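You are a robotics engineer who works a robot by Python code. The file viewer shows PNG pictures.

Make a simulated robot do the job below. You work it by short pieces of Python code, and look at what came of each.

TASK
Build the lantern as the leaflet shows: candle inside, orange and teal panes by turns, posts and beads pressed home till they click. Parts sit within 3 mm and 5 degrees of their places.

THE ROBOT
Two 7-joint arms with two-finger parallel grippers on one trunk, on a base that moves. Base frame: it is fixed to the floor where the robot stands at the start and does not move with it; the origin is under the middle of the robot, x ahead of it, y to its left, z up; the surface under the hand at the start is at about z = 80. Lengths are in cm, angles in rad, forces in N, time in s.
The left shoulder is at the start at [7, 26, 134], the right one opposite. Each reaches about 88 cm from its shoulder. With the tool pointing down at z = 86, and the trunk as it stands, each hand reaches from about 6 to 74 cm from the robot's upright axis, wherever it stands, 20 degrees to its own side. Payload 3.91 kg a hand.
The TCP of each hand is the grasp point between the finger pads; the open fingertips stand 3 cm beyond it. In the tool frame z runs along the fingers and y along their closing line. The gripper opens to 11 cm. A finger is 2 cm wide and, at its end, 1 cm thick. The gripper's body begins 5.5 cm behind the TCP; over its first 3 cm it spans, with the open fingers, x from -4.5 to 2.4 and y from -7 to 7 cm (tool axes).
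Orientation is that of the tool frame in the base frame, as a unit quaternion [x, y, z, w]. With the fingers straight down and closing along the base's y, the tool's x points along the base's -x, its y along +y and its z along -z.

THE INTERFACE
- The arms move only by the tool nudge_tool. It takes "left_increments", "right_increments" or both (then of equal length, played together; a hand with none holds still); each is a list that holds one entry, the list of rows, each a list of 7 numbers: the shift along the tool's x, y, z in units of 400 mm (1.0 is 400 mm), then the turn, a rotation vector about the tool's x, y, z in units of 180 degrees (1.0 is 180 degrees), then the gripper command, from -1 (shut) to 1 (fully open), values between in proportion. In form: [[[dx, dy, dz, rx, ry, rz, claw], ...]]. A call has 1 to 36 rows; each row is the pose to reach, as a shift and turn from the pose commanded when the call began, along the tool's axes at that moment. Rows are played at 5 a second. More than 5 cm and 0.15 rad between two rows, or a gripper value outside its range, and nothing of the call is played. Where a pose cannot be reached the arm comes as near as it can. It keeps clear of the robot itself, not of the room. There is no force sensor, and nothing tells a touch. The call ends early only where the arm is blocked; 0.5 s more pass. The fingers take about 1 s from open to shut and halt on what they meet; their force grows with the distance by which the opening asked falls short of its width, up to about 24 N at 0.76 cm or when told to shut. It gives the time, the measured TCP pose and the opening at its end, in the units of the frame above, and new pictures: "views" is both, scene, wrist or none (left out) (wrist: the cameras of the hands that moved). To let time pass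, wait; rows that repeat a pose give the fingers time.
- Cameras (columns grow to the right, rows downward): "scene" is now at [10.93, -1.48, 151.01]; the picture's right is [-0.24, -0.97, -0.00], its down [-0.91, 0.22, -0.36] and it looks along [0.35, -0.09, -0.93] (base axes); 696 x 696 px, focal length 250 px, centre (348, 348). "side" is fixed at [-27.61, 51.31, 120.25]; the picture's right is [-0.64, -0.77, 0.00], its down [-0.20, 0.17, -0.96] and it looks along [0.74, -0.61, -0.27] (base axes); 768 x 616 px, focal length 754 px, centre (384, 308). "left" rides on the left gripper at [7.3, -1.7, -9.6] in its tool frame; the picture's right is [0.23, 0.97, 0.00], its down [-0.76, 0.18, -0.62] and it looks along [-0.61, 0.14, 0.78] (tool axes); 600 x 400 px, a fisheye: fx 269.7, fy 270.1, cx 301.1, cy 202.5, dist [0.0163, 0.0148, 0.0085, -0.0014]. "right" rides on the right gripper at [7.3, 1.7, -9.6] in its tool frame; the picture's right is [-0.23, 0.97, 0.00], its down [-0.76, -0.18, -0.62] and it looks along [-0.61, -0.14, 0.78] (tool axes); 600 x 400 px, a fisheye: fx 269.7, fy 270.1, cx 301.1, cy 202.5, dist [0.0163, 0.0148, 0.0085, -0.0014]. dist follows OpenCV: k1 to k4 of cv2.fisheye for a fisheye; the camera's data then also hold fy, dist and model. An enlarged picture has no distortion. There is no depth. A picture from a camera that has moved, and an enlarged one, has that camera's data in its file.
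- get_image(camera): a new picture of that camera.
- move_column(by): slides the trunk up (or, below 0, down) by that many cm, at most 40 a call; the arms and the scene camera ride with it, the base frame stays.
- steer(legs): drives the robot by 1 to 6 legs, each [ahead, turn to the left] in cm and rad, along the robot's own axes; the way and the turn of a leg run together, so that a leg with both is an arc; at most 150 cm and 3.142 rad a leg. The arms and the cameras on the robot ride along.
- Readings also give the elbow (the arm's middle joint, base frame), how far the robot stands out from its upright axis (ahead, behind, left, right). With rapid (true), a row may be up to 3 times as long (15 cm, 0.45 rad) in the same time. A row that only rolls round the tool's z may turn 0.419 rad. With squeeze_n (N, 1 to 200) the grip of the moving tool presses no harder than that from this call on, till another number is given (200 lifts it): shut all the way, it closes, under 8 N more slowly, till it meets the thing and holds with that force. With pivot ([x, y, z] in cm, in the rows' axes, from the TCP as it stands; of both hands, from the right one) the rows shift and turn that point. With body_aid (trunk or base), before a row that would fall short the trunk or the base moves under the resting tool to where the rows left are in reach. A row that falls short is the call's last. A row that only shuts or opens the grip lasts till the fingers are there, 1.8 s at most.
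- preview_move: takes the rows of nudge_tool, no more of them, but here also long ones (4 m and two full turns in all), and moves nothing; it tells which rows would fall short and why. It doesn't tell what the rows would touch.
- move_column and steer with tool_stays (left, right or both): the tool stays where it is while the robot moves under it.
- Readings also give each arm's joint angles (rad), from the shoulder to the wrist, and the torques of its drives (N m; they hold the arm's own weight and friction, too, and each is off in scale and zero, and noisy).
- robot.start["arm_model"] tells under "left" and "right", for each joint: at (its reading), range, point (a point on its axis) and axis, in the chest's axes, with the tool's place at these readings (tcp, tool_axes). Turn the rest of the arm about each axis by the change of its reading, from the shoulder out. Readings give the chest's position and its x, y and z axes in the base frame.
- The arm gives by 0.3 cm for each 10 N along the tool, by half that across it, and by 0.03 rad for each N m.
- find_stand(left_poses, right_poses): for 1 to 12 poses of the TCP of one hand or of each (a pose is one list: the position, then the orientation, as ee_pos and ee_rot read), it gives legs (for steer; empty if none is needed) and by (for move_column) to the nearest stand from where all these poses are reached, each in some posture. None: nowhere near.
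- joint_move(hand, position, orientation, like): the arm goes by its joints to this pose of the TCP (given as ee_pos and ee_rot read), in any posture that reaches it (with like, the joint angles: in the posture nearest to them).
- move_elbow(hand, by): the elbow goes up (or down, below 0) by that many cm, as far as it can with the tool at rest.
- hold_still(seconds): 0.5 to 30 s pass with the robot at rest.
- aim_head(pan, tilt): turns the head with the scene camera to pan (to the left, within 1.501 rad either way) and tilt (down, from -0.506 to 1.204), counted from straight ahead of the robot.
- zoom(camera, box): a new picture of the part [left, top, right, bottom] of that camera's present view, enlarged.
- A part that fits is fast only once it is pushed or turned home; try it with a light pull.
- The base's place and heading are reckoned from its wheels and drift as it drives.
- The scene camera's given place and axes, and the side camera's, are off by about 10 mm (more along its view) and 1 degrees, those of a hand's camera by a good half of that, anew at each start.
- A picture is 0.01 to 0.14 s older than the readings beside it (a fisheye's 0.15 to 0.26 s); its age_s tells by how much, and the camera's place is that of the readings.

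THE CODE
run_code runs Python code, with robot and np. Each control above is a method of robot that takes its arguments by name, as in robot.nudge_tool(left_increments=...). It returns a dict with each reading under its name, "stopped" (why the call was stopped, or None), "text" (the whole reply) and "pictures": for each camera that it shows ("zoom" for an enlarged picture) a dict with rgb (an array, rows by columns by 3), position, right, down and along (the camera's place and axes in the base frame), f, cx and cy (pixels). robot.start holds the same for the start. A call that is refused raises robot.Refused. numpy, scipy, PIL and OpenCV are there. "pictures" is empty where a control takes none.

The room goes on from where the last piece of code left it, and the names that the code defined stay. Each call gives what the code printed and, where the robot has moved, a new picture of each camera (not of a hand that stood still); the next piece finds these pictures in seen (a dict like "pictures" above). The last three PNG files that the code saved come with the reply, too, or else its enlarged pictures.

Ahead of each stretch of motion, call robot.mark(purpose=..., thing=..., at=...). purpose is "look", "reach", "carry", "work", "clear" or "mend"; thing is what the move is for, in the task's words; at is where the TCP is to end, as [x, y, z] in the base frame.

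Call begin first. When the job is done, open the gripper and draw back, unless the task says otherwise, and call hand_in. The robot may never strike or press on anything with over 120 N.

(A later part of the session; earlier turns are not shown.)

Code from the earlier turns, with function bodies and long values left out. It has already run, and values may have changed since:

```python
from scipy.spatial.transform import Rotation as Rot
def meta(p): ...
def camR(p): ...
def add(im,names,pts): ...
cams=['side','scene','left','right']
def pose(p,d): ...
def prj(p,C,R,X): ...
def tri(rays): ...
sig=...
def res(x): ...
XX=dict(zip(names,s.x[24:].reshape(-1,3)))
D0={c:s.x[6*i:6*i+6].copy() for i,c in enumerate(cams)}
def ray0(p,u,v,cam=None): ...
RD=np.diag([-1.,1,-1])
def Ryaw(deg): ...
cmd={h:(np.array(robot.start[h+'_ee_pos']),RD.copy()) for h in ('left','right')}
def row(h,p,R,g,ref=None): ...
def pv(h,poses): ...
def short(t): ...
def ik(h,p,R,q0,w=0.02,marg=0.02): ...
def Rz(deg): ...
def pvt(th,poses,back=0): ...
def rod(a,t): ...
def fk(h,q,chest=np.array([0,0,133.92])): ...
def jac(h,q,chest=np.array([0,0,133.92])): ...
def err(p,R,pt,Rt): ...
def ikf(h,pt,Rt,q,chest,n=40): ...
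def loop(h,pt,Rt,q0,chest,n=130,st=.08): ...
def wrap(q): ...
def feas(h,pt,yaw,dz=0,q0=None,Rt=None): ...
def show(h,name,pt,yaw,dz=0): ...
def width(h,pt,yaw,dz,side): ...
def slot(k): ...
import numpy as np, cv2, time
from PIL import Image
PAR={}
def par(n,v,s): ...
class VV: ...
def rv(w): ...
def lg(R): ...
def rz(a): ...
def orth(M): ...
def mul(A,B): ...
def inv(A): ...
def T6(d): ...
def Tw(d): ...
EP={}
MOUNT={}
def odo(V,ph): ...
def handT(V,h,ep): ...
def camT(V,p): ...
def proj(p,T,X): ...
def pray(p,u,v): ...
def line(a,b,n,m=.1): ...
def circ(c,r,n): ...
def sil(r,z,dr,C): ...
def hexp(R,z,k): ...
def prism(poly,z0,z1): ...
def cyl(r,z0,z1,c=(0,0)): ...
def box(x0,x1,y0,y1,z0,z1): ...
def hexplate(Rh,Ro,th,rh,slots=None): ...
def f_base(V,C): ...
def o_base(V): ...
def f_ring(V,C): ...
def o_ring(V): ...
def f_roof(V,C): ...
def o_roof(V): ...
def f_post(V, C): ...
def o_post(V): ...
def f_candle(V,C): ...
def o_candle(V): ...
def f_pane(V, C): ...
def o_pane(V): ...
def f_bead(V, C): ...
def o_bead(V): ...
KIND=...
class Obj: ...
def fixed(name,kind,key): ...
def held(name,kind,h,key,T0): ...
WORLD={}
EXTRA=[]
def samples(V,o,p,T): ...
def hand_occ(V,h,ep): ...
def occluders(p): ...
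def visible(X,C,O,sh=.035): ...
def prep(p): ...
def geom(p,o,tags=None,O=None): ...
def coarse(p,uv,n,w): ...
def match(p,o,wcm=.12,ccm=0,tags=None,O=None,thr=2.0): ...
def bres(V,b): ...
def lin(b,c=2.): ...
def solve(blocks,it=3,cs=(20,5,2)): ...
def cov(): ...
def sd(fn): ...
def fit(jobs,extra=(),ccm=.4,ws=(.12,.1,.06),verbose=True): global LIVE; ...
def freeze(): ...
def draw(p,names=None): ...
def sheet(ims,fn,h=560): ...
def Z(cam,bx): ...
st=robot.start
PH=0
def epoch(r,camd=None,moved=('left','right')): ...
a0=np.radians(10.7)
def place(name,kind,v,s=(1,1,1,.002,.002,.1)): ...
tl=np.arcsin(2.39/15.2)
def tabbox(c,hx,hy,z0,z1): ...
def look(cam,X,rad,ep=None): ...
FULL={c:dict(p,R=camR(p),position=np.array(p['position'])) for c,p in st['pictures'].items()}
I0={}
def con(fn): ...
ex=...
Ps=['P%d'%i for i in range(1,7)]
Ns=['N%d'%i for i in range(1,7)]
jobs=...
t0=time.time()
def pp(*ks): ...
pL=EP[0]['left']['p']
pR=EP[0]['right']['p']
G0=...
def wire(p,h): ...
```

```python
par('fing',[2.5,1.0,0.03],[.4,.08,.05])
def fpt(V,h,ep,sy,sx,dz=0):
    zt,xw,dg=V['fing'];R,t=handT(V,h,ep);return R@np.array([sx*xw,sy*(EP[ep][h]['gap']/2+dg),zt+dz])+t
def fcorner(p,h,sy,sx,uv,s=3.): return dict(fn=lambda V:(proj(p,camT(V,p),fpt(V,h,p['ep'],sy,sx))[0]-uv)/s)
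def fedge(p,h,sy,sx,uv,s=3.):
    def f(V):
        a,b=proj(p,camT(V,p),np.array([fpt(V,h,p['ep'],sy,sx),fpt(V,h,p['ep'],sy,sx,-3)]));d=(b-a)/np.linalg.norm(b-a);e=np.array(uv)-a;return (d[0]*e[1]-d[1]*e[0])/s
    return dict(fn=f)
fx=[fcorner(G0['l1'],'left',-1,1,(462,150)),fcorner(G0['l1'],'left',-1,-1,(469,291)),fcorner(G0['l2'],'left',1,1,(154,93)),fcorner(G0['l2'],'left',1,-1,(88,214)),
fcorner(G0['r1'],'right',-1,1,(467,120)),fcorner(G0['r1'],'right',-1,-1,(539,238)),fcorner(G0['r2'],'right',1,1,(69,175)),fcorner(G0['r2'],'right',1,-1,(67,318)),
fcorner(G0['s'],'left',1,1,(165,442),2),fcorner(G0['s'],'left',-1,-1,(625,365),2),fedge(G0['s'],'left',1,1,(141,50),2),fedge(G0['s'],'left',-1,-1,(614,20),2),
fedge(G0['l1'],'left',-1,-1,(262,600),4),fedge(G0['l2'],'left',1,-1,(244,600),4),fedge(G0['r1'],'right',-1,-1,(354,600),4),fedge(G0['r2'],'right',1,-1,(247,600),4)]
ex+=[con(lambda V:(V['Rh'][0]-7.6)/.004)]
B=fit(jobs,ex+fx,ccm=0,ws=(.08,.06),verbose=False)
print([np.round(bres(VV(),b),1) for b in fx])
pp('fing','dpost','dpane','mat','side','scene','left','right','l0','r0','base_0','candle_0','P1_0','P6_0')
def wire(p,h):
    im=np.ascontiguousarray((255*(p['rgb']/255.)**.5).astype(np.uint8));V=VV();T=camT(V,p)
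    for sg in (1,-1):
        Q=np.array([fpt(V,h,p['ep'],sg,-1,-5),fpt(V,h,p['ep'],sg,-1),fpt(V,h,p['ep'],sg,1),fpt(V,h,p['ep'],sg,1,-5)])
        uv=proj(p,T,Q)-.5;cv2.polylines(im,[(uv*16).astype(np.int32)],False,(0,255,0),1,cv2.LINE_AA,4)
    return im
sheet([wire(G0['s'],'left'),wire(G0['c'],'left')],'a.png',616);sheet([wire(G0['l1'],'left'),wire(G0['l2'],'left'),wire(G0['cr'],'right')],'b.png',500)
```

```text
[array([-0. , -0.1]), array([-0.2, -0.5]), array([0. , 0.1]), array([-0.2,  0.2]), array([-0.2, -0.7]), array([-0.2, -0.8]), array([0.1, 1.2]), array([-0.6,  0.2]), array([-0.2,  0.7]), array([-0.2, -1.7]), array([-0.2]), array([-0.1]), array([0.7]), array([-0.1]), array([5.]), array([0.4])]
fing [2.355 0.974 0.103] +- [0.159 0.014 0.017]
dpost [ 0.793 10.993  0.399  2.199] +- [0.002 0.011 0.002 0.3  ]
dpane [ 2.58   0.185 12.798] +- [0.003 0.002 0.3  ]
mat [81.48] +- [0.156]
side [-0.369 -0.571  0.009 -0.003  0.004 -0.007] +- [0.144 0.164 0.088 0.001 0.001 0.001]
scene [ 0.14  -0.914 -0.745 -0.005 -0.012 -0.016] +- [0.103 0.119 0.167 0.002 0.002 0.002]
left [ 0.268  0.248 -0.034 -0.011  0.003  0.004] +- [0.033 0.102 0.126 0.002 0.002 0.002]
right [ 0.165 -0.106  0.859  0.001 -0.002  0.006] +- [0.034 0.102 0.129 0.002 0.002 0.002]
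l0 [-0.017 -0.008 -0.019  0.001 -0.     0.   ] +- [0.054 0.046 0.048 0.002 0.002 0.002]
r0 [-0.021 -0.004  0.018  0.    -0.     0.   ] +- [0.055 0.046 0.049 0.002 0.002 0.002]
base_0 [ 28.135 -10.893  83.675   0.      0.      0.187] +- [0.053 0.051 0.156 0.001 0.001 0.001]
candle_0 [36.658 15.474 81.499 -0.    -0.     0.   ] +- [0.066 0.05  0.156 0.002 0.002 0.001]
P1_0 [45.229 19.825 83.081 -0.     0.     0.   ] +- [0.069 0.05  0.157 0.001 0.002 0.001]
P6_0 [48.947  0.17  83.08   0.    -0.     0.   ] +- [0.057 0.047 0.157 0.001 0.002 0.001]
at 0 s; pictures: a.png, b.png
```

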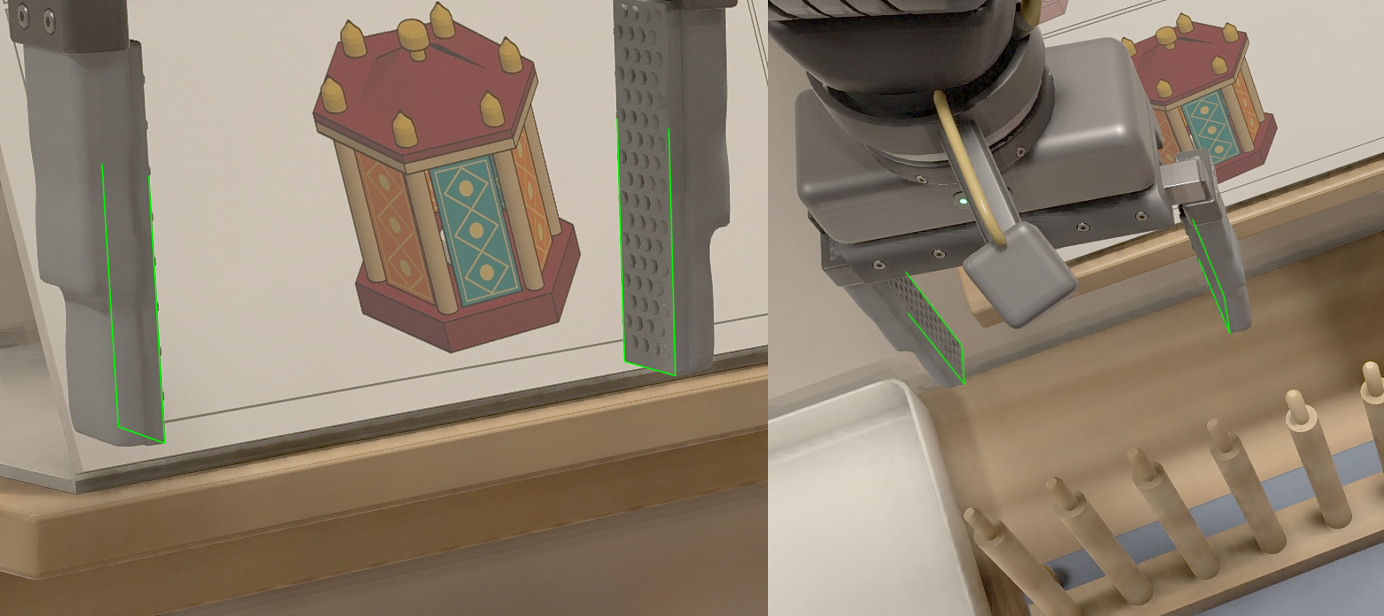

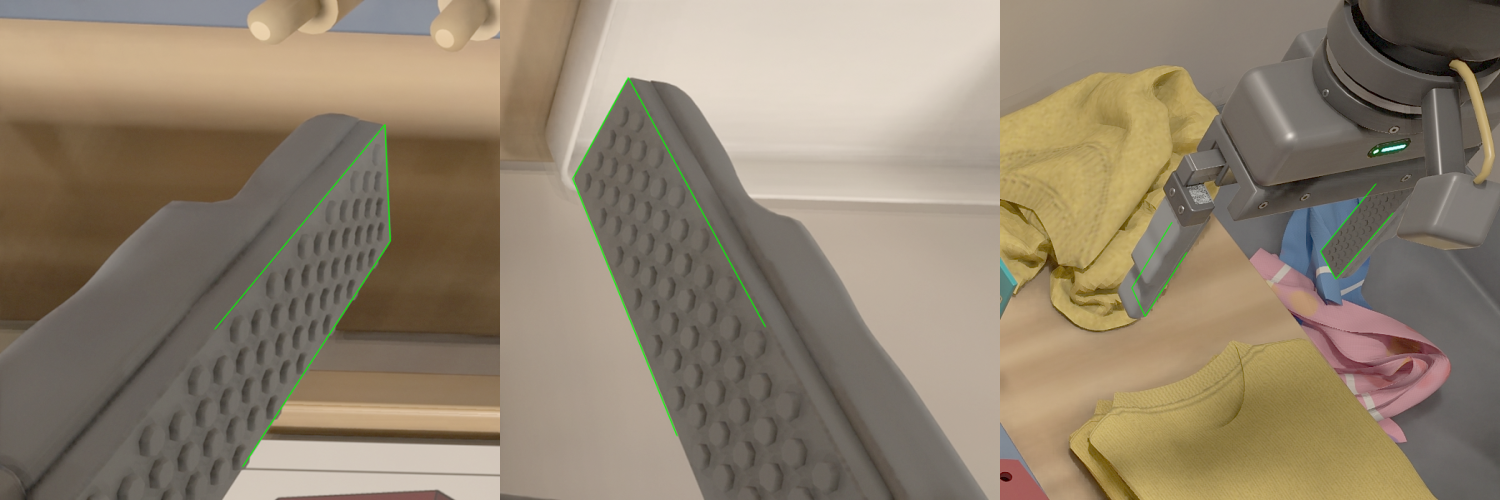

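```python
freeze()
LIB2=r'''
def surf(x0,x1,y0,y1,z0,z1,s=.6):
    g=np.stack(np.meshgrid(*[np.linspace(a,b,max(2,int(abs(b-a)/s)+2)) for a,b in((x0,x1),(y0,y1),(z0,z1))],indexing='ij'),-1);m=np.ones(g.shape[:3],bool);m[1:-1,1:-1,1:-1]=False;return g[m]
def tube(r,z0,z1): return np.concatenate([circ([0,0,z],r,28)[0] for z in np.arange(z0,z1+.01,1.)])
BODY=np.concatenate([surf(-4.5,2.4,-6.2,6.2,-11,-5.5,.9),tube(4,-15,-11),tube(5.8,-25,-15)])
def handpts(h,gap):
    g=gap/2;zt=PAR['fing'][0];F=np.concatenate([surf(-1,1,g,g+1.2,0,zt,.4),surf(-1,1,g,g+1.65,-4,0),surf(-1.2,1.2,g,g+2,-7,-4)]);s=-1 if h=='left' else 1
    return np.concatenate([F,F*[1,-1,1],BODY,surf(5.3,9.6,s*1.7-2.2,s*1.7+2.2,-13.5,-8,1.)])
ROOM={}
def clear(h,path,skip=(),heldname=None,show=1.5):
    V=VV();ep=max(EP);O=dict(ROOM)
    for n,o in WORLD.items():
        if n in skip or n==heldname: continue
        for k,x in enumerate(KIND[o.kind][1](V)): O[n+'.%d'%k]=(o.pose(V,ep),x)
    oh='right' if h=='left' else 'left';a,c=hand_occ(V,oh,ep)
    for k,x in enumerate(a+[c]): O['other.%d'%k]=x
    e=EP[ep];O['chest']=(mul(odo(V,PH),e['chest']),box(-13,14,-16,16,-18,6))
    HP=None
    if heldname:
        o=WORLD[heldname];Tr=mul(inv(handT(V,h,ep)),o.pose(V,ep));HP=np.concatenate([f[1] for f in KIND[o.kind][0](V,np.array([30.,0,5]))])
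        if o.kind=='post': HP=np.r_[HP,circ([0,0,-1.3],.45,8)[0],tube(.8,0,11)]
        HP=HP@Tr[0].T+Tr[1]
    best={}
    for p,R,gap in path:
        R,p=c2w(h,(R,p));P=handpts(h,gap if gap>0 else EP[ep][h]['gap'])
        for tag,Q in (('',P),('*',HP)):
            if Q is None: continue
            Q=Q@R.T+p
            for n,((Ro,t),(A,b)) in O.items():
                d=np.maximum(((Q-t)@Ro)@A.T-b,-9).max(1).min();k=tag+n.split('.')[0];best[k]=min(best.get(k,99),d)
    return {k:round(float(v),2) for k,v in sorted(best.items(),key=lambda x:x[1]) if v<show}
OFF={'left':(np.eye(3),np.zeros(3)),'right':(np.eye(3),np.zeros(3))}
def c2w(h,T): return OFF[h][0]@T[0],T[1]+OFF[h][1]
def w2c(h,T): return OFF[h][0].T@T[0],T[1]-OFF[h][1]
def sync(h):
    R,p=handT(VV(),h,max(EP));OFF[h]=(R@cmd[h][1].T,p-cmd[h][0]);return OFF[h][1],lg(OFF[h][0])
GAP={'left':11.,'right':11.}
def mkpath(h,vias,R=None,gap=None,v=3.2,w=.13,blend=3.,rs=(0,1),gs=(0,.7),n=None,start=None,turn=None):
    "vias in world axes, rounded corners, eased speed"
    p0,R0,g0=start or (cmd[h][0],cmd[h][1],GAP[h]);R1=R0 if R is None else OFF[h][0].T@R;g1=g0 if gap is None else gap
    P=[np.array(p0,float)]+[np.array(x,float)-OFF[h][1] for x in vias];C=[P[0]]
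    for a,b,c in zip(P,P[1:],P[2:]):
        la,lb=np.linalg.norm(b-a),np.linalg.norm(c-b);s=b+(a-b)*min(blend/la,.5);e=b+(c-b)*min(blend/lb,.5)
        C+=[(1-t)**2*s+2*t*(1-t)*b+t*t*e for t in np.linspace(0,1,9)]
    C=np.array(C+[P[-1]]);S=np.r_[0,np.cumsum(np.linalg.norm(np.diff(C,axis=0),axis=1))]+1e-9*np.arange(len(C))
    wv=lg(R1@R0.T)
    if turn is not None and np.linalg.norm(wv)>1 and np.sign(wv[2])!=turn: wv=wv*(1-2*np.pi/np.linalg.norm(wv))
    ang=np.linalg.norm(wv)/(rs[1]-rs[0]);m=max(S[-1]/v,ang/w);n=n or max(2,int(np.ceil(m+min(3,m*.5+.5))))
    ta=min(.5,min(3,m*.5+.5)/n);tt=np.linspace(0,1,401);vv=np.minimum(1,np.minimum(tt,1-tt)/ta);u=np.interp(np.arange(1,n+1)/n,tt,np.cumsum(vv)/vv.sum());u[-1]=1
    out=[]
    for k,x in enumerate(u):
        f=np.clip((x-rs[0])/(rs[1]-rs[0]),0,1);fg=np.clip(((k+1)/n-gs[0])/(gs[1]-gs[0]),0,1)
        out.append((np.array([np.interp(x*S[-1],S,C[:,i]) for i in range(3)]),rv(wv*f)@R0,g0+(g1-g0)*fg))
    return out
def rows(h,path): return [row(h,p,R,float(np.clip(g/5.5-1,-1,1))) for p,R,g in path]
def prev(h,path):
    t=short(robot.preview_move(**{h+'_increments':[rows(h,path[:36])]})['text']);return t
LOG=[]
def run(paths,**kw):
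    paths=dict(paths);n=max(len(p) for p in paths.values())
    for h in paths: paths[h]=list(paths[h])+[paths[h][-1]]*(n-len(paths[h]))
    for a in range(0,n,36):
        r=robot.nudge_tool(**{h+'_increments':[rows(h,p[a:a+36])] for h,p in paths.items()},views='wrist' if a+36>=n else 'none',**kw)
        for h,p in paths.items(): q=p[a:a+36][-1];cmd[h]=(q[0].copy(),q[1].copy());GAP[h]=q[2]
        if r['stopped']: print('STOPPED',r['text']);break
    k=epoch(r,r['pictures'],moved=tuple(paths))
    for h in paths:
        e=EP[k][h];e['cmd']=cmd[h];print('t%.1f'%r['t'],h,'cmd',cmd[h][0],'read-cmd',e['p']-cmd[h][0],'rot',lg(e['R']@cmd[h][1].T),'gap',e['gap'],'q',np.round(r[h+'_joint angles'],2),'chest z',r['chest position'][2])
    if r['stopped']: raise RuntimeError('stopped')
    return r
def refresh():
    global FULL
    for c in ('scene',):
        p=robot.get_image(camera=c)['pictures'][c];FULL[c]=dict(p,R=camR(p),position=np.array(p['position']))
def mark(purpose,thing,at): robot.mark(purpose=purpose,thing=thing,at=[round(float(x),2) for x in at])
'''
open('lib2.py','w').write(LIB2);exec(LIB2)
TB=(rz(a0),np.zeros(3))
ROOM['shelf']=(TB,box(54.1,70,-39.2,7.0,100.6,102))
A,b=box(55.3,70,-37.2,5.5,102,132);A=A.copy();b=b.copy();k=int(np.argmin(A[:,0]));nn=np.array([-29,0,8.4])/np.hypot(29,8.4);A[k]=nn;b[k]=nn@[55.3,0,102];ROOM['leaflet']=(TB,(A,b))
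ROOM['tray']=(TB,box(10,66,15.5,45,80,84.4));ROOM['mat']=(TB,box(10,70,-70,45,70,PAR['mat'][0]))
pc=(PAR['P1_0'][:2]+PAR['P6_0'][:2])/2
EXTRA[:]=[tabbox(pc,1.75,12,80,PAR['P1_0'][2])]+[tabbox(PAR['N%d_0'%i][:2],3.05,1.0,80,84.1) for i in range(1,7)]
ROOM['rack']=EXTRA[0]
for i in range(1,7): ROOM['prack.%d'%i]=EXTRA[i]
for h in cmd: cmd[h]=(EP[0][h]['p'].copy(),RD.copy());print(sync(h))
cd=PAR['candle_0'][:3]
path=mkpath('left',[[cd[0]+.5,cd[1]-.2,101],[cd[0],cd[1],90]],Ryaw(28),6.0,blend=6)
print(len(path),clear('left',path,show=3),prev('left',path))
```

```text
(array([-0.017, -0.008, -0.019]), array([0.001, 0.   , 0.   ]))
(array([-0.021, -0.004,  0.018]), array([ 0.   ,  0.   , -0.001]))
11 {'P3': 2.36, 'candle': 2.52} every row is in reach
at 0 s; pictures: scene, side
```

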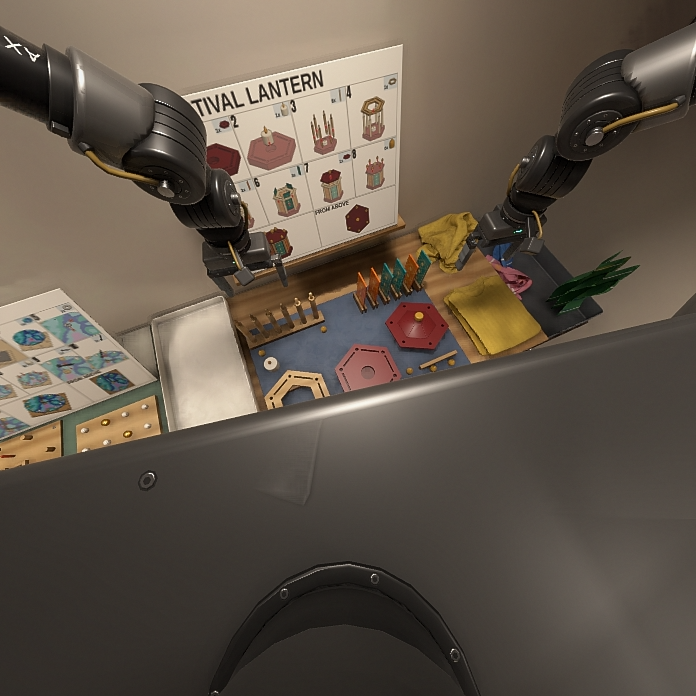

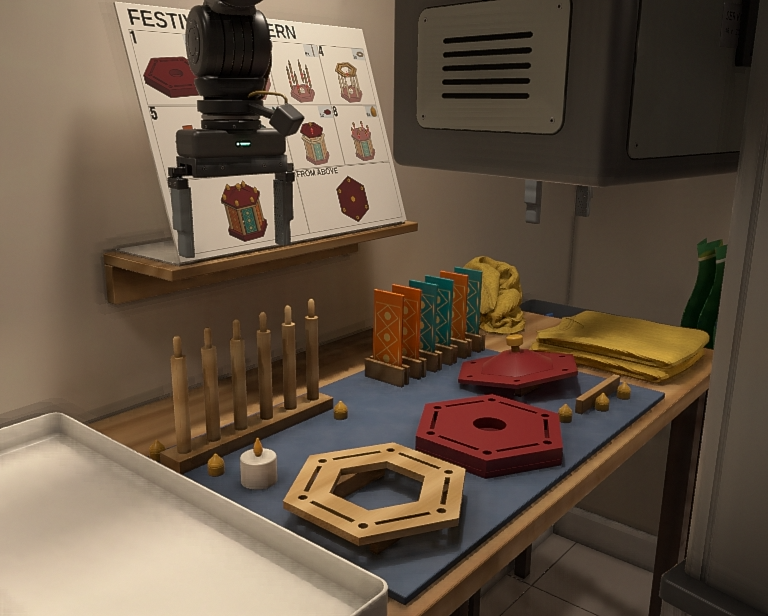

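```python
mark('reach','candle',[cd[0],cd[1],85.6])
r=run({'left':path});print(r['text'])
e=EP[max(EP)]['left'];print(e['p_read']-cmd['left'][0],e['p_cam']-cmd['left'][0],fk('left',np.array(r['left_joint angles']),np.array([0,0,r['chest position'][2]]))[0]-cmd['left'][0])
refresh()
a=look('left',cd+[0,0,1],7);b=look('left',[46,14,88],9);c=look('side',cd+[0,0,5],8);d=look('left',[28,6,84],7)
B=fit([(a,'candle'),(a,'B2'),(d,'ring')]+[(b,n) for n in Ps+['B3']])
pp('left',e['par'],'candle_0','mat','fing');print(sync('left'))
sheet([draw(a),draw(b),wire(c,'left')],'a.png',500)
```

```text
t2.6 left cmd [36.675 15.482 90.019] read-cmd [ 0.009 -0.024 -0.021] rot [ 0.003 -0.003 -0.003] gap 5.98 q [ 1.49  0.28 -2.22  2.07 -0.99 -0.38 -2.52] chest z 133.95
t: 2.6
left_ee_pos: [36.64, 15.5, 90.0]
left_ee_rot: [-0.241, 0.971, 0.0, 0.001]
left_finger_gap: 5.98
left_joint angles: [1.491, 0.281, -2.222, 2.073, -0.993, -0.38, -2.519]
left_joint torques: [19.91, 0.02, 5.6, 2.57, -0.04, -0.12, -0.09]
left_elbow: [43.59, 34.24, 129.33]
right_ee_pos: [43.44, -41.41, 105.71]
right_ee_rot: [0.001, 1.0, 0.0, 0.0]
right_finger_gap: 10.99
right_joint angles: [-0.935, 2.295, 0.454, 2.059, -0.857, 0.099, 2.587]
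right_joint torques: [11.33, 8.61, 5.99, -1.5, 0.02, 0.07, -0.06]
right_elbow: [29.85, -53.64, 147.25]
left joints allow a turn about the tool's z of: [0.524, -5.585]
trunk travel left (down, up): [-85.0, 9.0]
robot x, y, heading: [-0.13, -0.35, -0.001]
stands out: [51.0, 28.4, 41.4, 61.9]
chest position: [0.08, 0.02, 133.95]
chest axes: [[1.0, 0.0, -0.0001], [0.0, 1.0, 0.0005], [0.0001, -0.0005, 1.0]]
head pan, tilt: [-0.241, 1.206]
[-0.035  0.018 -0.019] [ 0.053 -0.066 -0.024] [ 0.009  0.015 -0.022]
le/candle:47,0.4 le/B2:32,0.4 le/ring:57,0.3 le/P1:13,0.4 le/P2:7,0.4 le/P4:20,0.4 le/P5:27,0.5 le/P6:16,0.4
left [ 0.261  0.276 -0.044 -0.009  0.003  0.006] +- [0.027 0.1   0.125 0.002 0.002 0.001]
l1 [-0.069  0.022  0.027  0.001  0.003 -0.001] +- [0.043 0.039 0.04  0.001 0.001 0.001]
candle_0 [36.72  15.464 81.488 -0.    -0.     0.   ] +- [0.048 0.039 0.156 0.002 0.002 0.001]
mat [81.47] +- [0.156]
fing [2.343 0.974 0.102] +- [0.158 0.014 0.016]
(array([-0.06 , -0.002,  0.006]), array([ 0.003,  0.   , -0.005]))
at 3 s; pictures: scene, left, side, a.png
```

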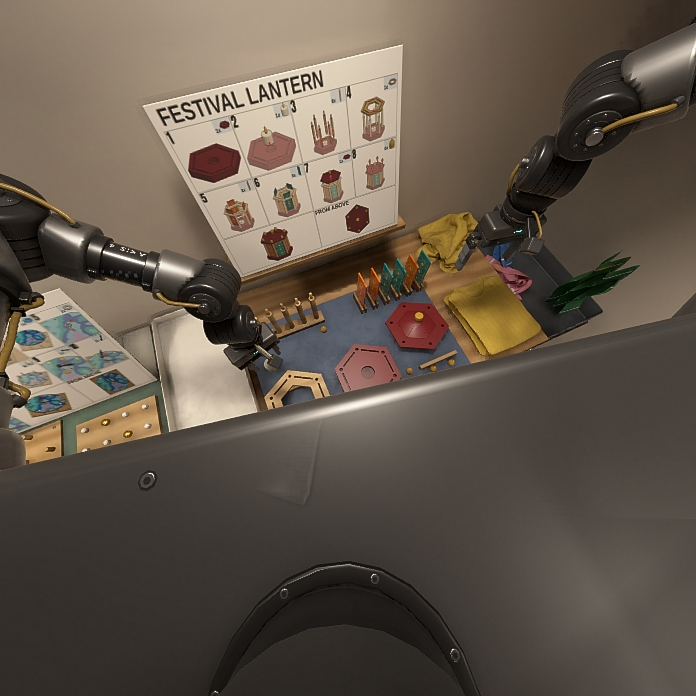

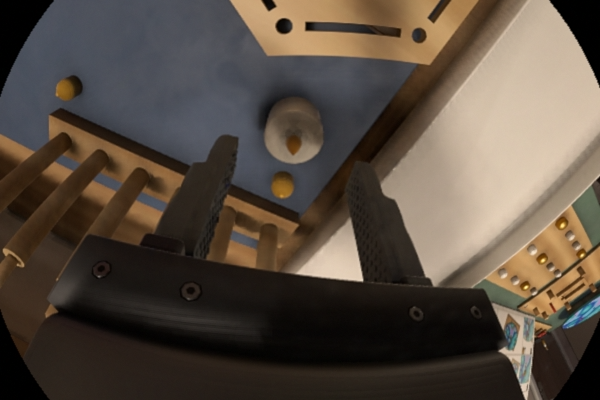

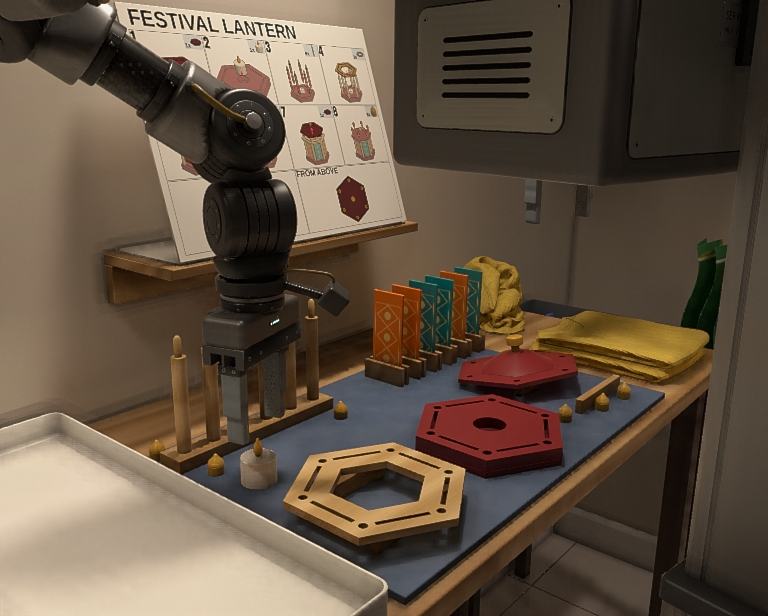

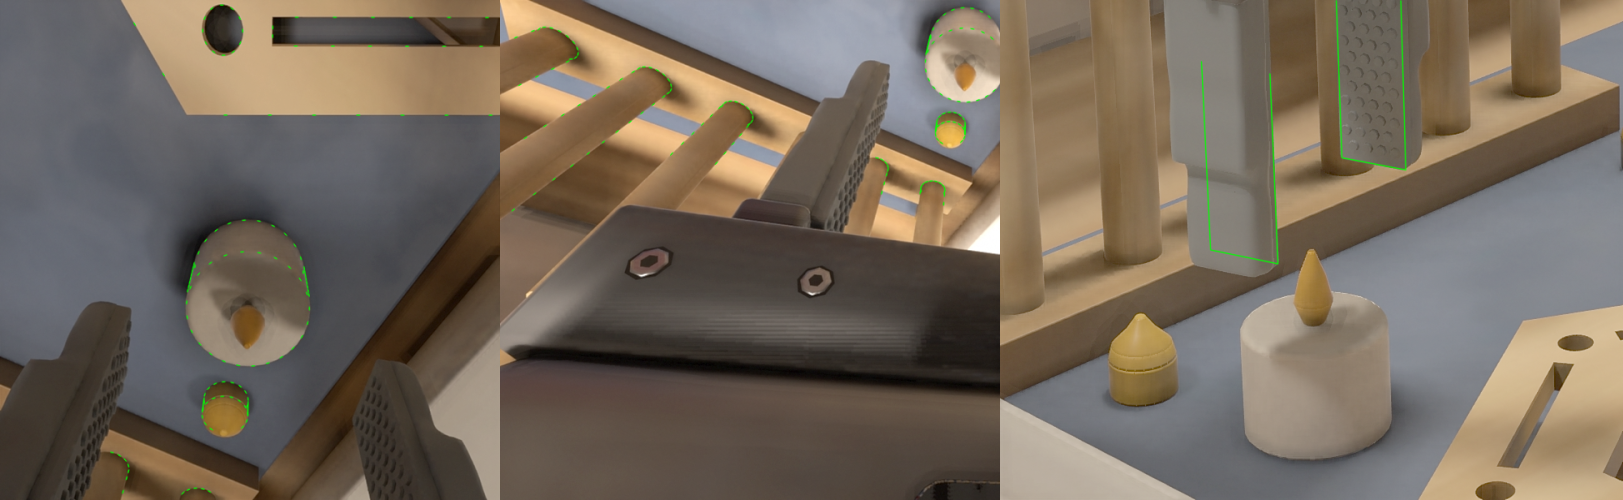

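```python
freeze()
lf=Z('scene',[175,115,295,265]);Image.fromarray(lf['rgb']).save('leaf.png')
cd=PAR['candle_0'][:3];zt=PAR['fing'][0]
path=mkpath('left',[[cd[0],cd[1],PAR['mat'][0]+1.75+zt]],Ryaw(28),5.2,v=2.5)
print(clear('left',path))
def grip(path,g=0.): return path+[(path[-1][0],path[-1][1],g)]
r=run({'left':grip(path)})
```

```text
{'candle': 0.75}
t4.8 left cmd [36.779 15.466 85.556] read-cmd [ 0.031 -0.098  0.142] rot [-0.001  0.001  0.002] gap 3.61 q [ 1.39  0.28 -2.24  1.95 -0.93 -0.41 -2.62] chest z 133.95
at 5 s; pictures: scene, left, side, leaf.png
```

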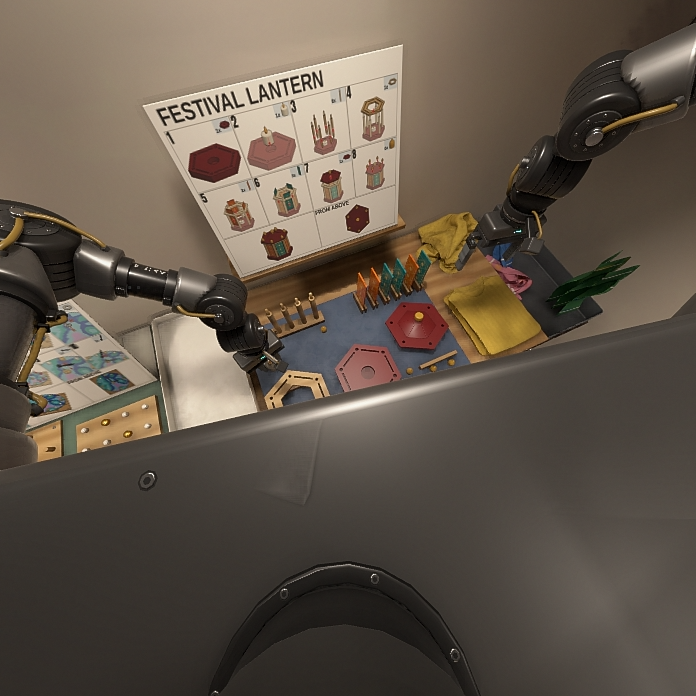

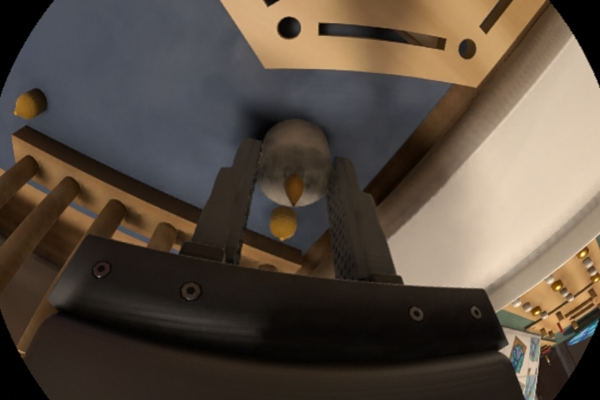

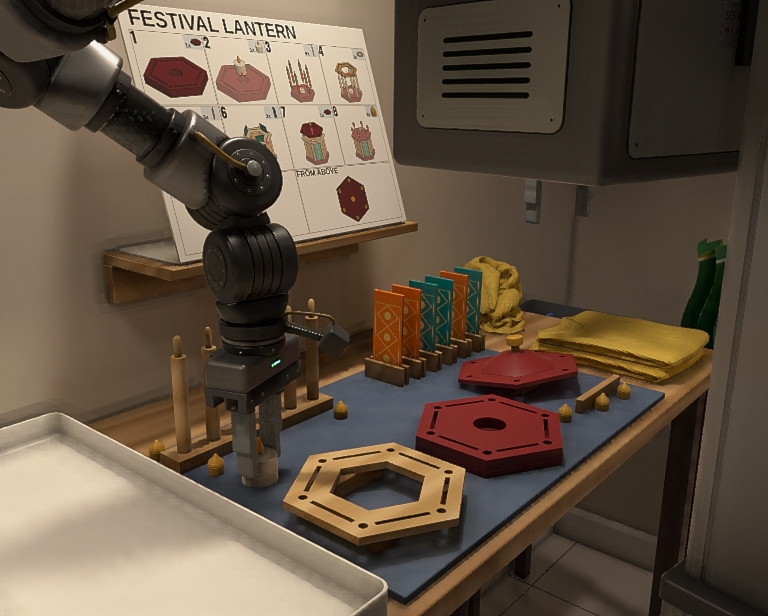

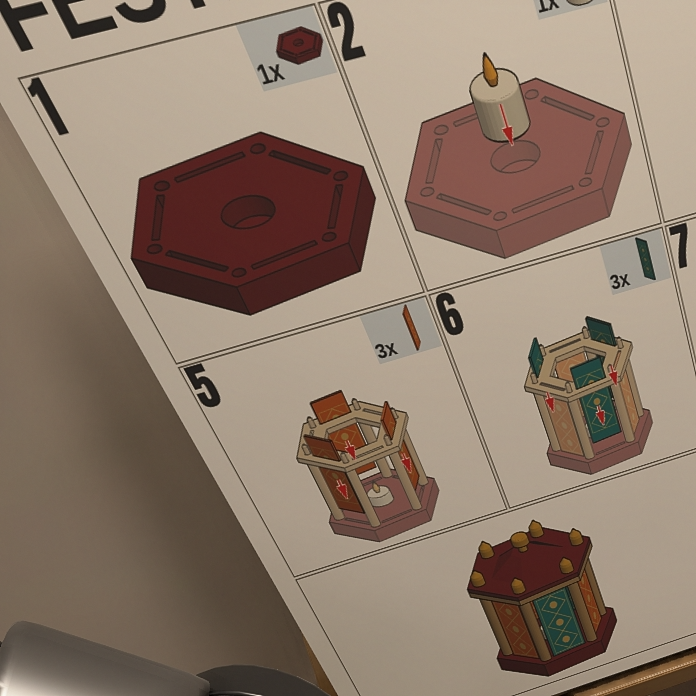

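```python
HELD={}
def attach(name,h,s=(.1,.03,.1,.004,.015,.01),center=True):
    V=VV();o=WORLD[name];R,t=mul(inv(handT(V,h,max(EP))),o.pose(V,max(EP)));t=t.copy()
    if center:
        ax=R[:,2];R=rv([np.arctan2(ax[1],-ax[2])*-1,0,0])@R;t[1]=0
    key='g_%s_%d'%(name,max(EP));par(key,np.zeros(6),s);WORLD[name]=held(name,o.kind,h,key,(R,t));WORLD[name].key=key;HELD[h]=name;return R,t
def rel(h,V=None): V=V or VV();return mul(inv(handT(V,h,max(EP))),WORLD[HELD[h]].pose(V,max(EP)))
def opose(n,V=None): return WORLD[n].pose(V or VV(),max(EP))
def upright(h,pos,yaw):
    "hand pose that puts the held round part upright with its origin at pos"
    Rr,tr=rel(h);R=Ryaw(yaw);ax=R@Rr[:,2];R=rv(np.cross(ax,[0,0,1.]))@R;return R,np.array(pos)-R@tr
def inbase(n,V=None):
    V=V or VV();R,t=mul(inv(opose('base',V)),opose(n,V));return np.r_[t,R[0,2],R[1,2],np.arctan2(R[1,0],R[0,0])]
def bpt(x): R,t=opose('base');return R@np.array(x,float)+t
a=look('left',cd+[0,0,1],7);d=look('left',[28,6,84],7);b=look('left',[46,5,86],7)
print(attach('candle','left'))
B=fit([(a,'candle'),(a,'B2'),(d,'ring'),(b,'B3'),(b,'P6'),(b,'P5'),(b,'P4')]);print(sync('left'),rel('left'));freeze()
R1,p1=upright('left',bpt([0,0,.6]),35);p0=c2w('left',cmd['left'][::-1])[1]
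path=mkpath('left',[p0+[0,0,4.8],[p1[0],p1[1],p0[2]+5.3],p1],R1,blend=3.5)
print(len(path),p1,clear('left',path,heldname='candle'));t=prev('left',path);print(t)
if t.startswith('every'):
    mark('carry','candle',p1-[0,0,2]);r=run({'left':path});refresh()
    a=look('left',bpt([0,0,1]),10);b=look('left',bpt([0,0,1]),4);c=look('side',bpt([0,0,2]),8)
    B=fit([(a,'base'),(b,'base',['rec']),(b,'candle'),(c,'candle'),(c,'base')]);print(sync('left'));print(sd(lambda V:inbase('candle',V)))
    sheet([draw(a),draw(b),draw(c)],'a.png',500)
```

```text
(array([[-0.88 , -0.476,  0.003],
       [-0.476,  0.88 , -0.   ],
       [-0.003, -0.002, -1.   ]]), array([0.02, 0.  , 4.21]))
le/candle:34,0.4 le/B2:30,0.5 le/ring:50,0.3 le/B3:36,0.3 le/P6:10,0.6 le/P5:21,0.9
(array([ 0.079, -0.143,  0.051]), array([-0.001,  0.001,  0.004])) (array([[-0.879, -0.476, -0.02 ],
       [-0.476,  0.88 , -0.   ],
       [ 0.018,  0.009, -1.   ]]), array([0.063, 0.004, 4.153]))
14 [ 28.146 -10.894  88.297] {'*mat': 0.49, '*base': 0.64}
every row is in reach
t8.0 left cmd [ 28.067 -10.751  88.247] read-cmd [-0.102 -0.006 -0.066] rot [-0.002 -0.001 -0.005] gap 3.61 q [ 1.24 -0.41 -2.    1.59 -1.3  -0.32 -2.08] chest z 133.98
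le/base:172,0.3 le/base:8,0.6 le/candle:31,0.7 si/candle:41,0.9 si/base:191,0.3
(array([-0.156, -0.014, -0.03 ]), array([-0.002, -0.001, -0.003]))
(array([-0.207,  0.178,  0.522, -0.007, -0.002, -0.079]), array([0.007, 0.008, 0.009, 0.004, 0.003, 0.01 ]))
at 8 s; pictures: scene, left, side, a.png
```

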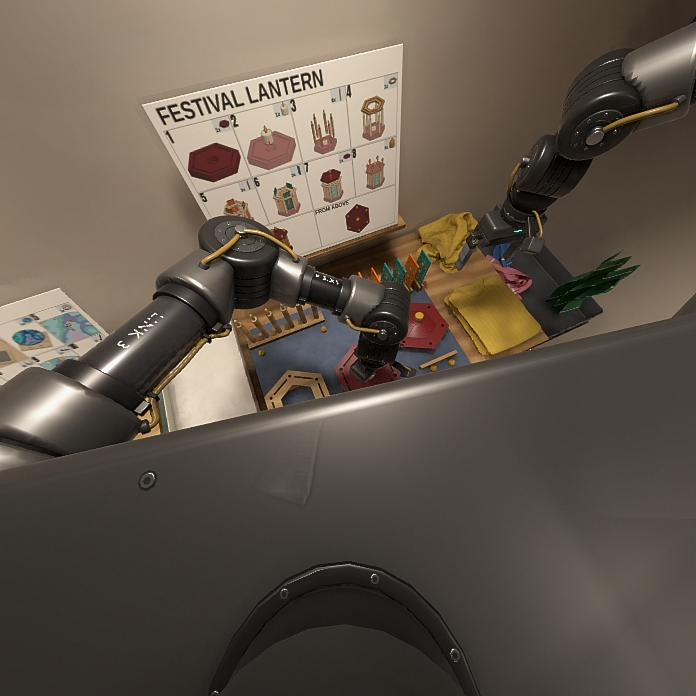

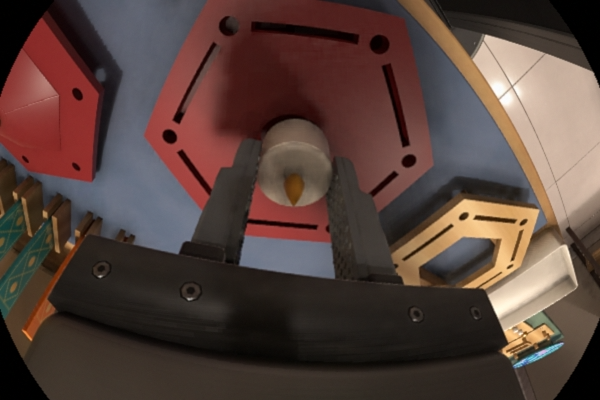

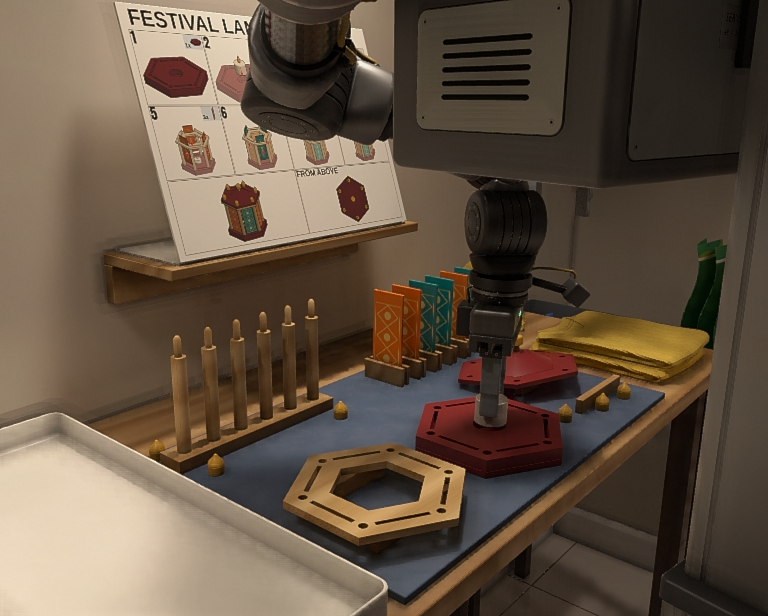

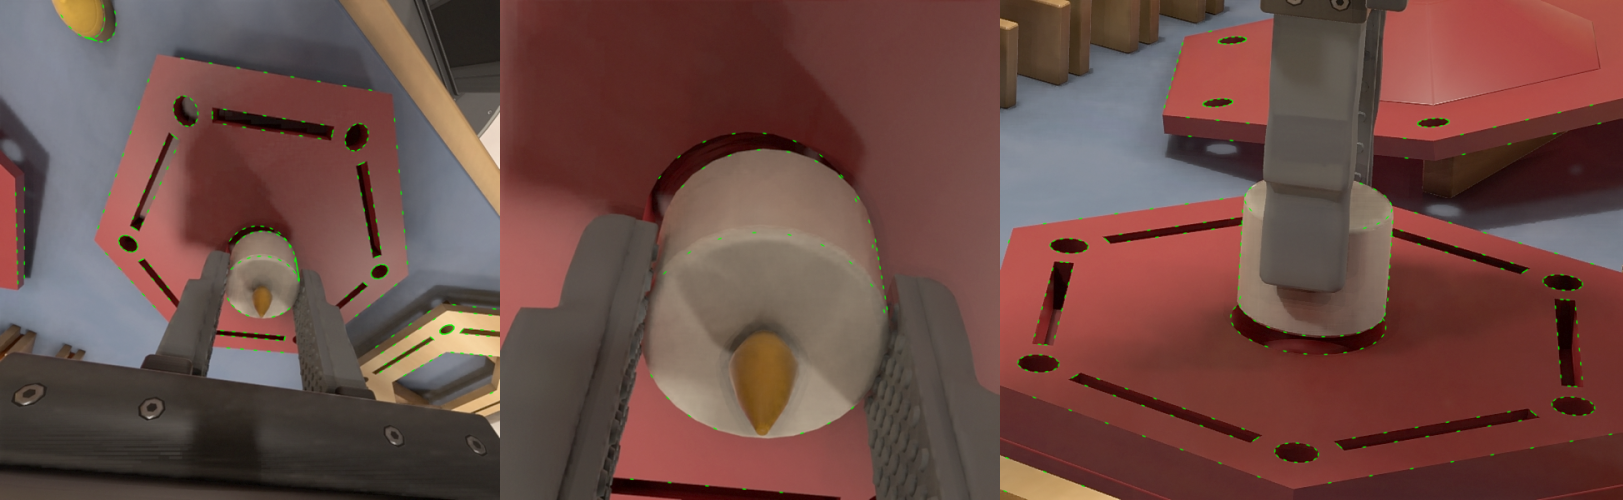

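```python
freeze()
def hpos(h): return c2w(h,cmd[h][::-1])[1]
def hrot(h): return c2w(h,cmd[h][::-1])[0]
def shift(h,d,n=2,gap=None,R=None): return mkpath(h,[hpos(h)+np.array(d,float)],R,gap,n=n)
d=bpt([0,0,.15])-opose('candle')[1];print(d)
r=run({'left':shift('left',d)});refresh()
a=look('left',bpt([0,0,1]),10);b=look('left',bpt([0,0,1]),4);c=look('side',bpt([0,0,2]),8)
B=fit([(a,'base'),(b,'base',['rec']),(b,'candle'),(c,'candle'),(c,'base')]);print(sync('left'));print(sd(lambda V:inbase('candle',V)))
sheet([draw(b),draw(c)],'a.png',450)
```

```text
[ 0.237 -0.136 -0.372]
t8.7 left cmd [ 28.304 -10.887  87.875] read-cmd [-0.171  0.052 -0.049] rot [-0.001 -0.002 -0.005] gap 3.61 q [ 1.24 -0.41 -2.01  1.57 -1.29 -0.31 -2.1 ] chest z 133.98
le/base:178,0.3 le/base:11,0.8 le/candle:32,0.9 si/candle:42,1.0 si/base:191,0.2
(array([-0.134,  0.025,  0.032]), array([-0.001, -0.002, -0.003]))
(array([ 0.045,  0.028,  0.23 , -0.01 , -0.003, -0.078]), array([0.006, 0.007, 0.008, 0.003, 0.003, 0.01 ]))
at 9 s; pictures: scene, left, side, a.png
```

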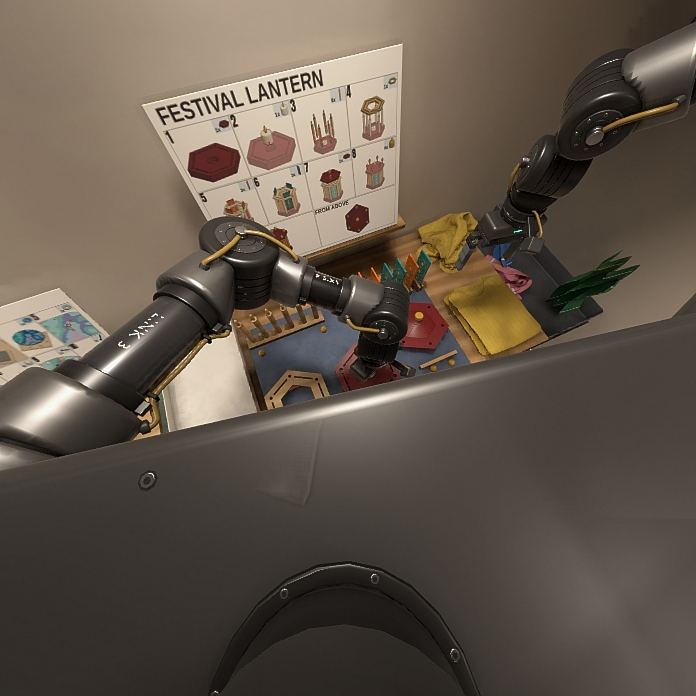

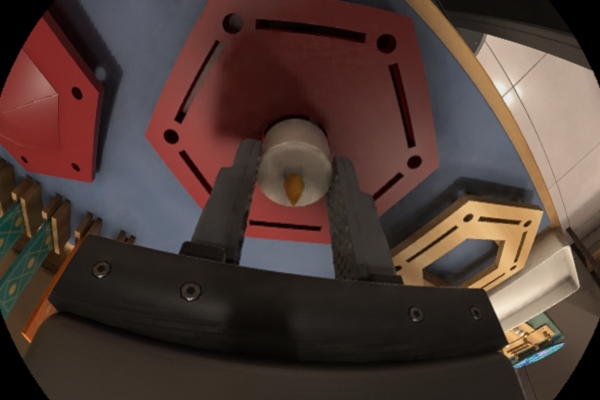

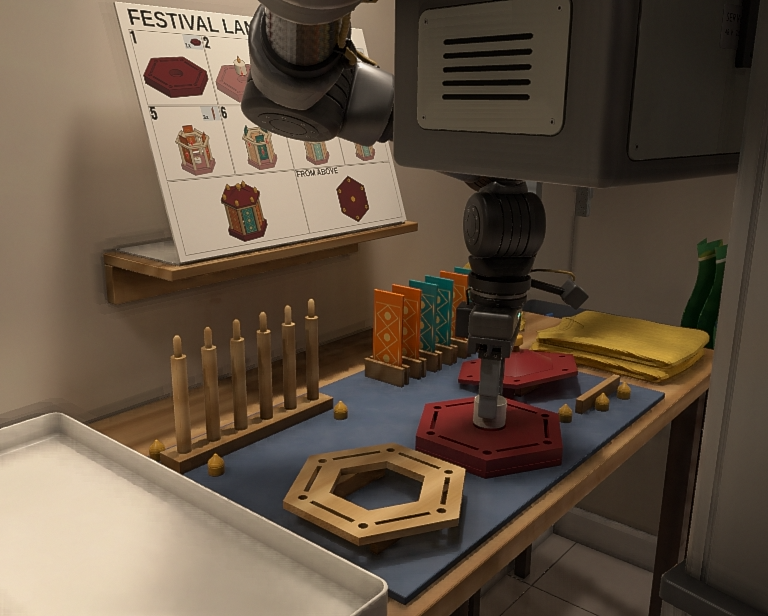

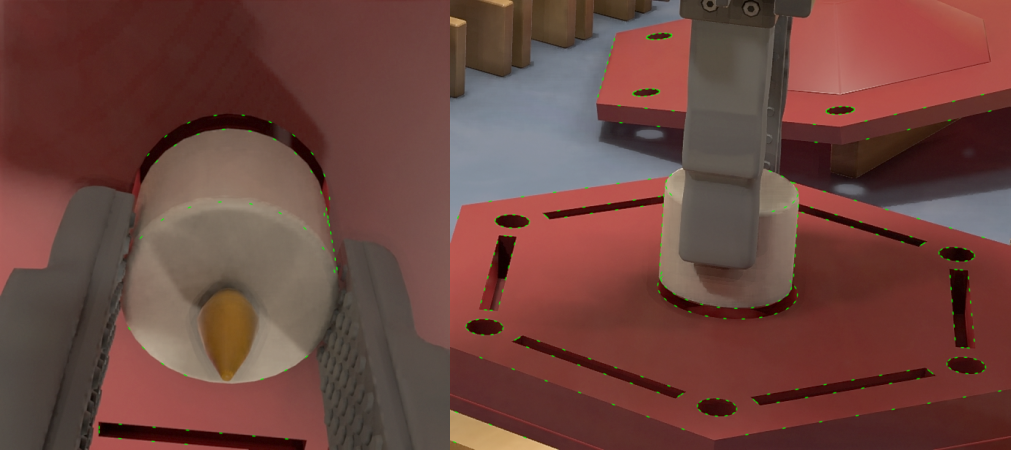

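```python
freeze()
d=bpt([0,0,-1.45])-opose('candle')[1];print(d)
r=run({'left':shift('left',d,n=4)});refresh()
a=look('left',bpt([0,0,1]),10);b=look('left',bpt([0,0,1]),4);c=look('side',bpt([0,0,2]),8)
B=fit([(a,'base'),(b,'candle'),(c,'candle'),(c,'base')]);print(sync('left'));print(sd(lambda V:inbase('candle',V)),r['left_joint torques'])
sheet([draw(b),draw(c)],'a.png',450)
```

```text
[-0.039 -0.036 -1.68 ]
t9.8 left cmd [ 28.265 -10.923  86.194] read-cmd [-0.03   0.058  0.231] rot [-0.     0.003 -0.005] gap 3.61 q [ 1.21 -0.41 -2.04  1.53 -1.26 -0.32 -2.14] chest z 133.98
le/base:169,0.4 le/candle:20,0.9 si/candle:22,1.3 si/base:188,0.2
(array([-0.019, -0.028,  0.182]), array([-0.   ,  0.002, -0.004]))
(array([ 0.092, -0.086, -1.312, -0.009, -0.006, -0.079]), array([0.006, 0.006, 0.01 , 0.003, 0.003, 0.01 ])) [15.02, -4.43, 6.25, 0.72, -0.1, -0.54, -0.28]
at 10 s; pictures: scene, left, side, a.png
```

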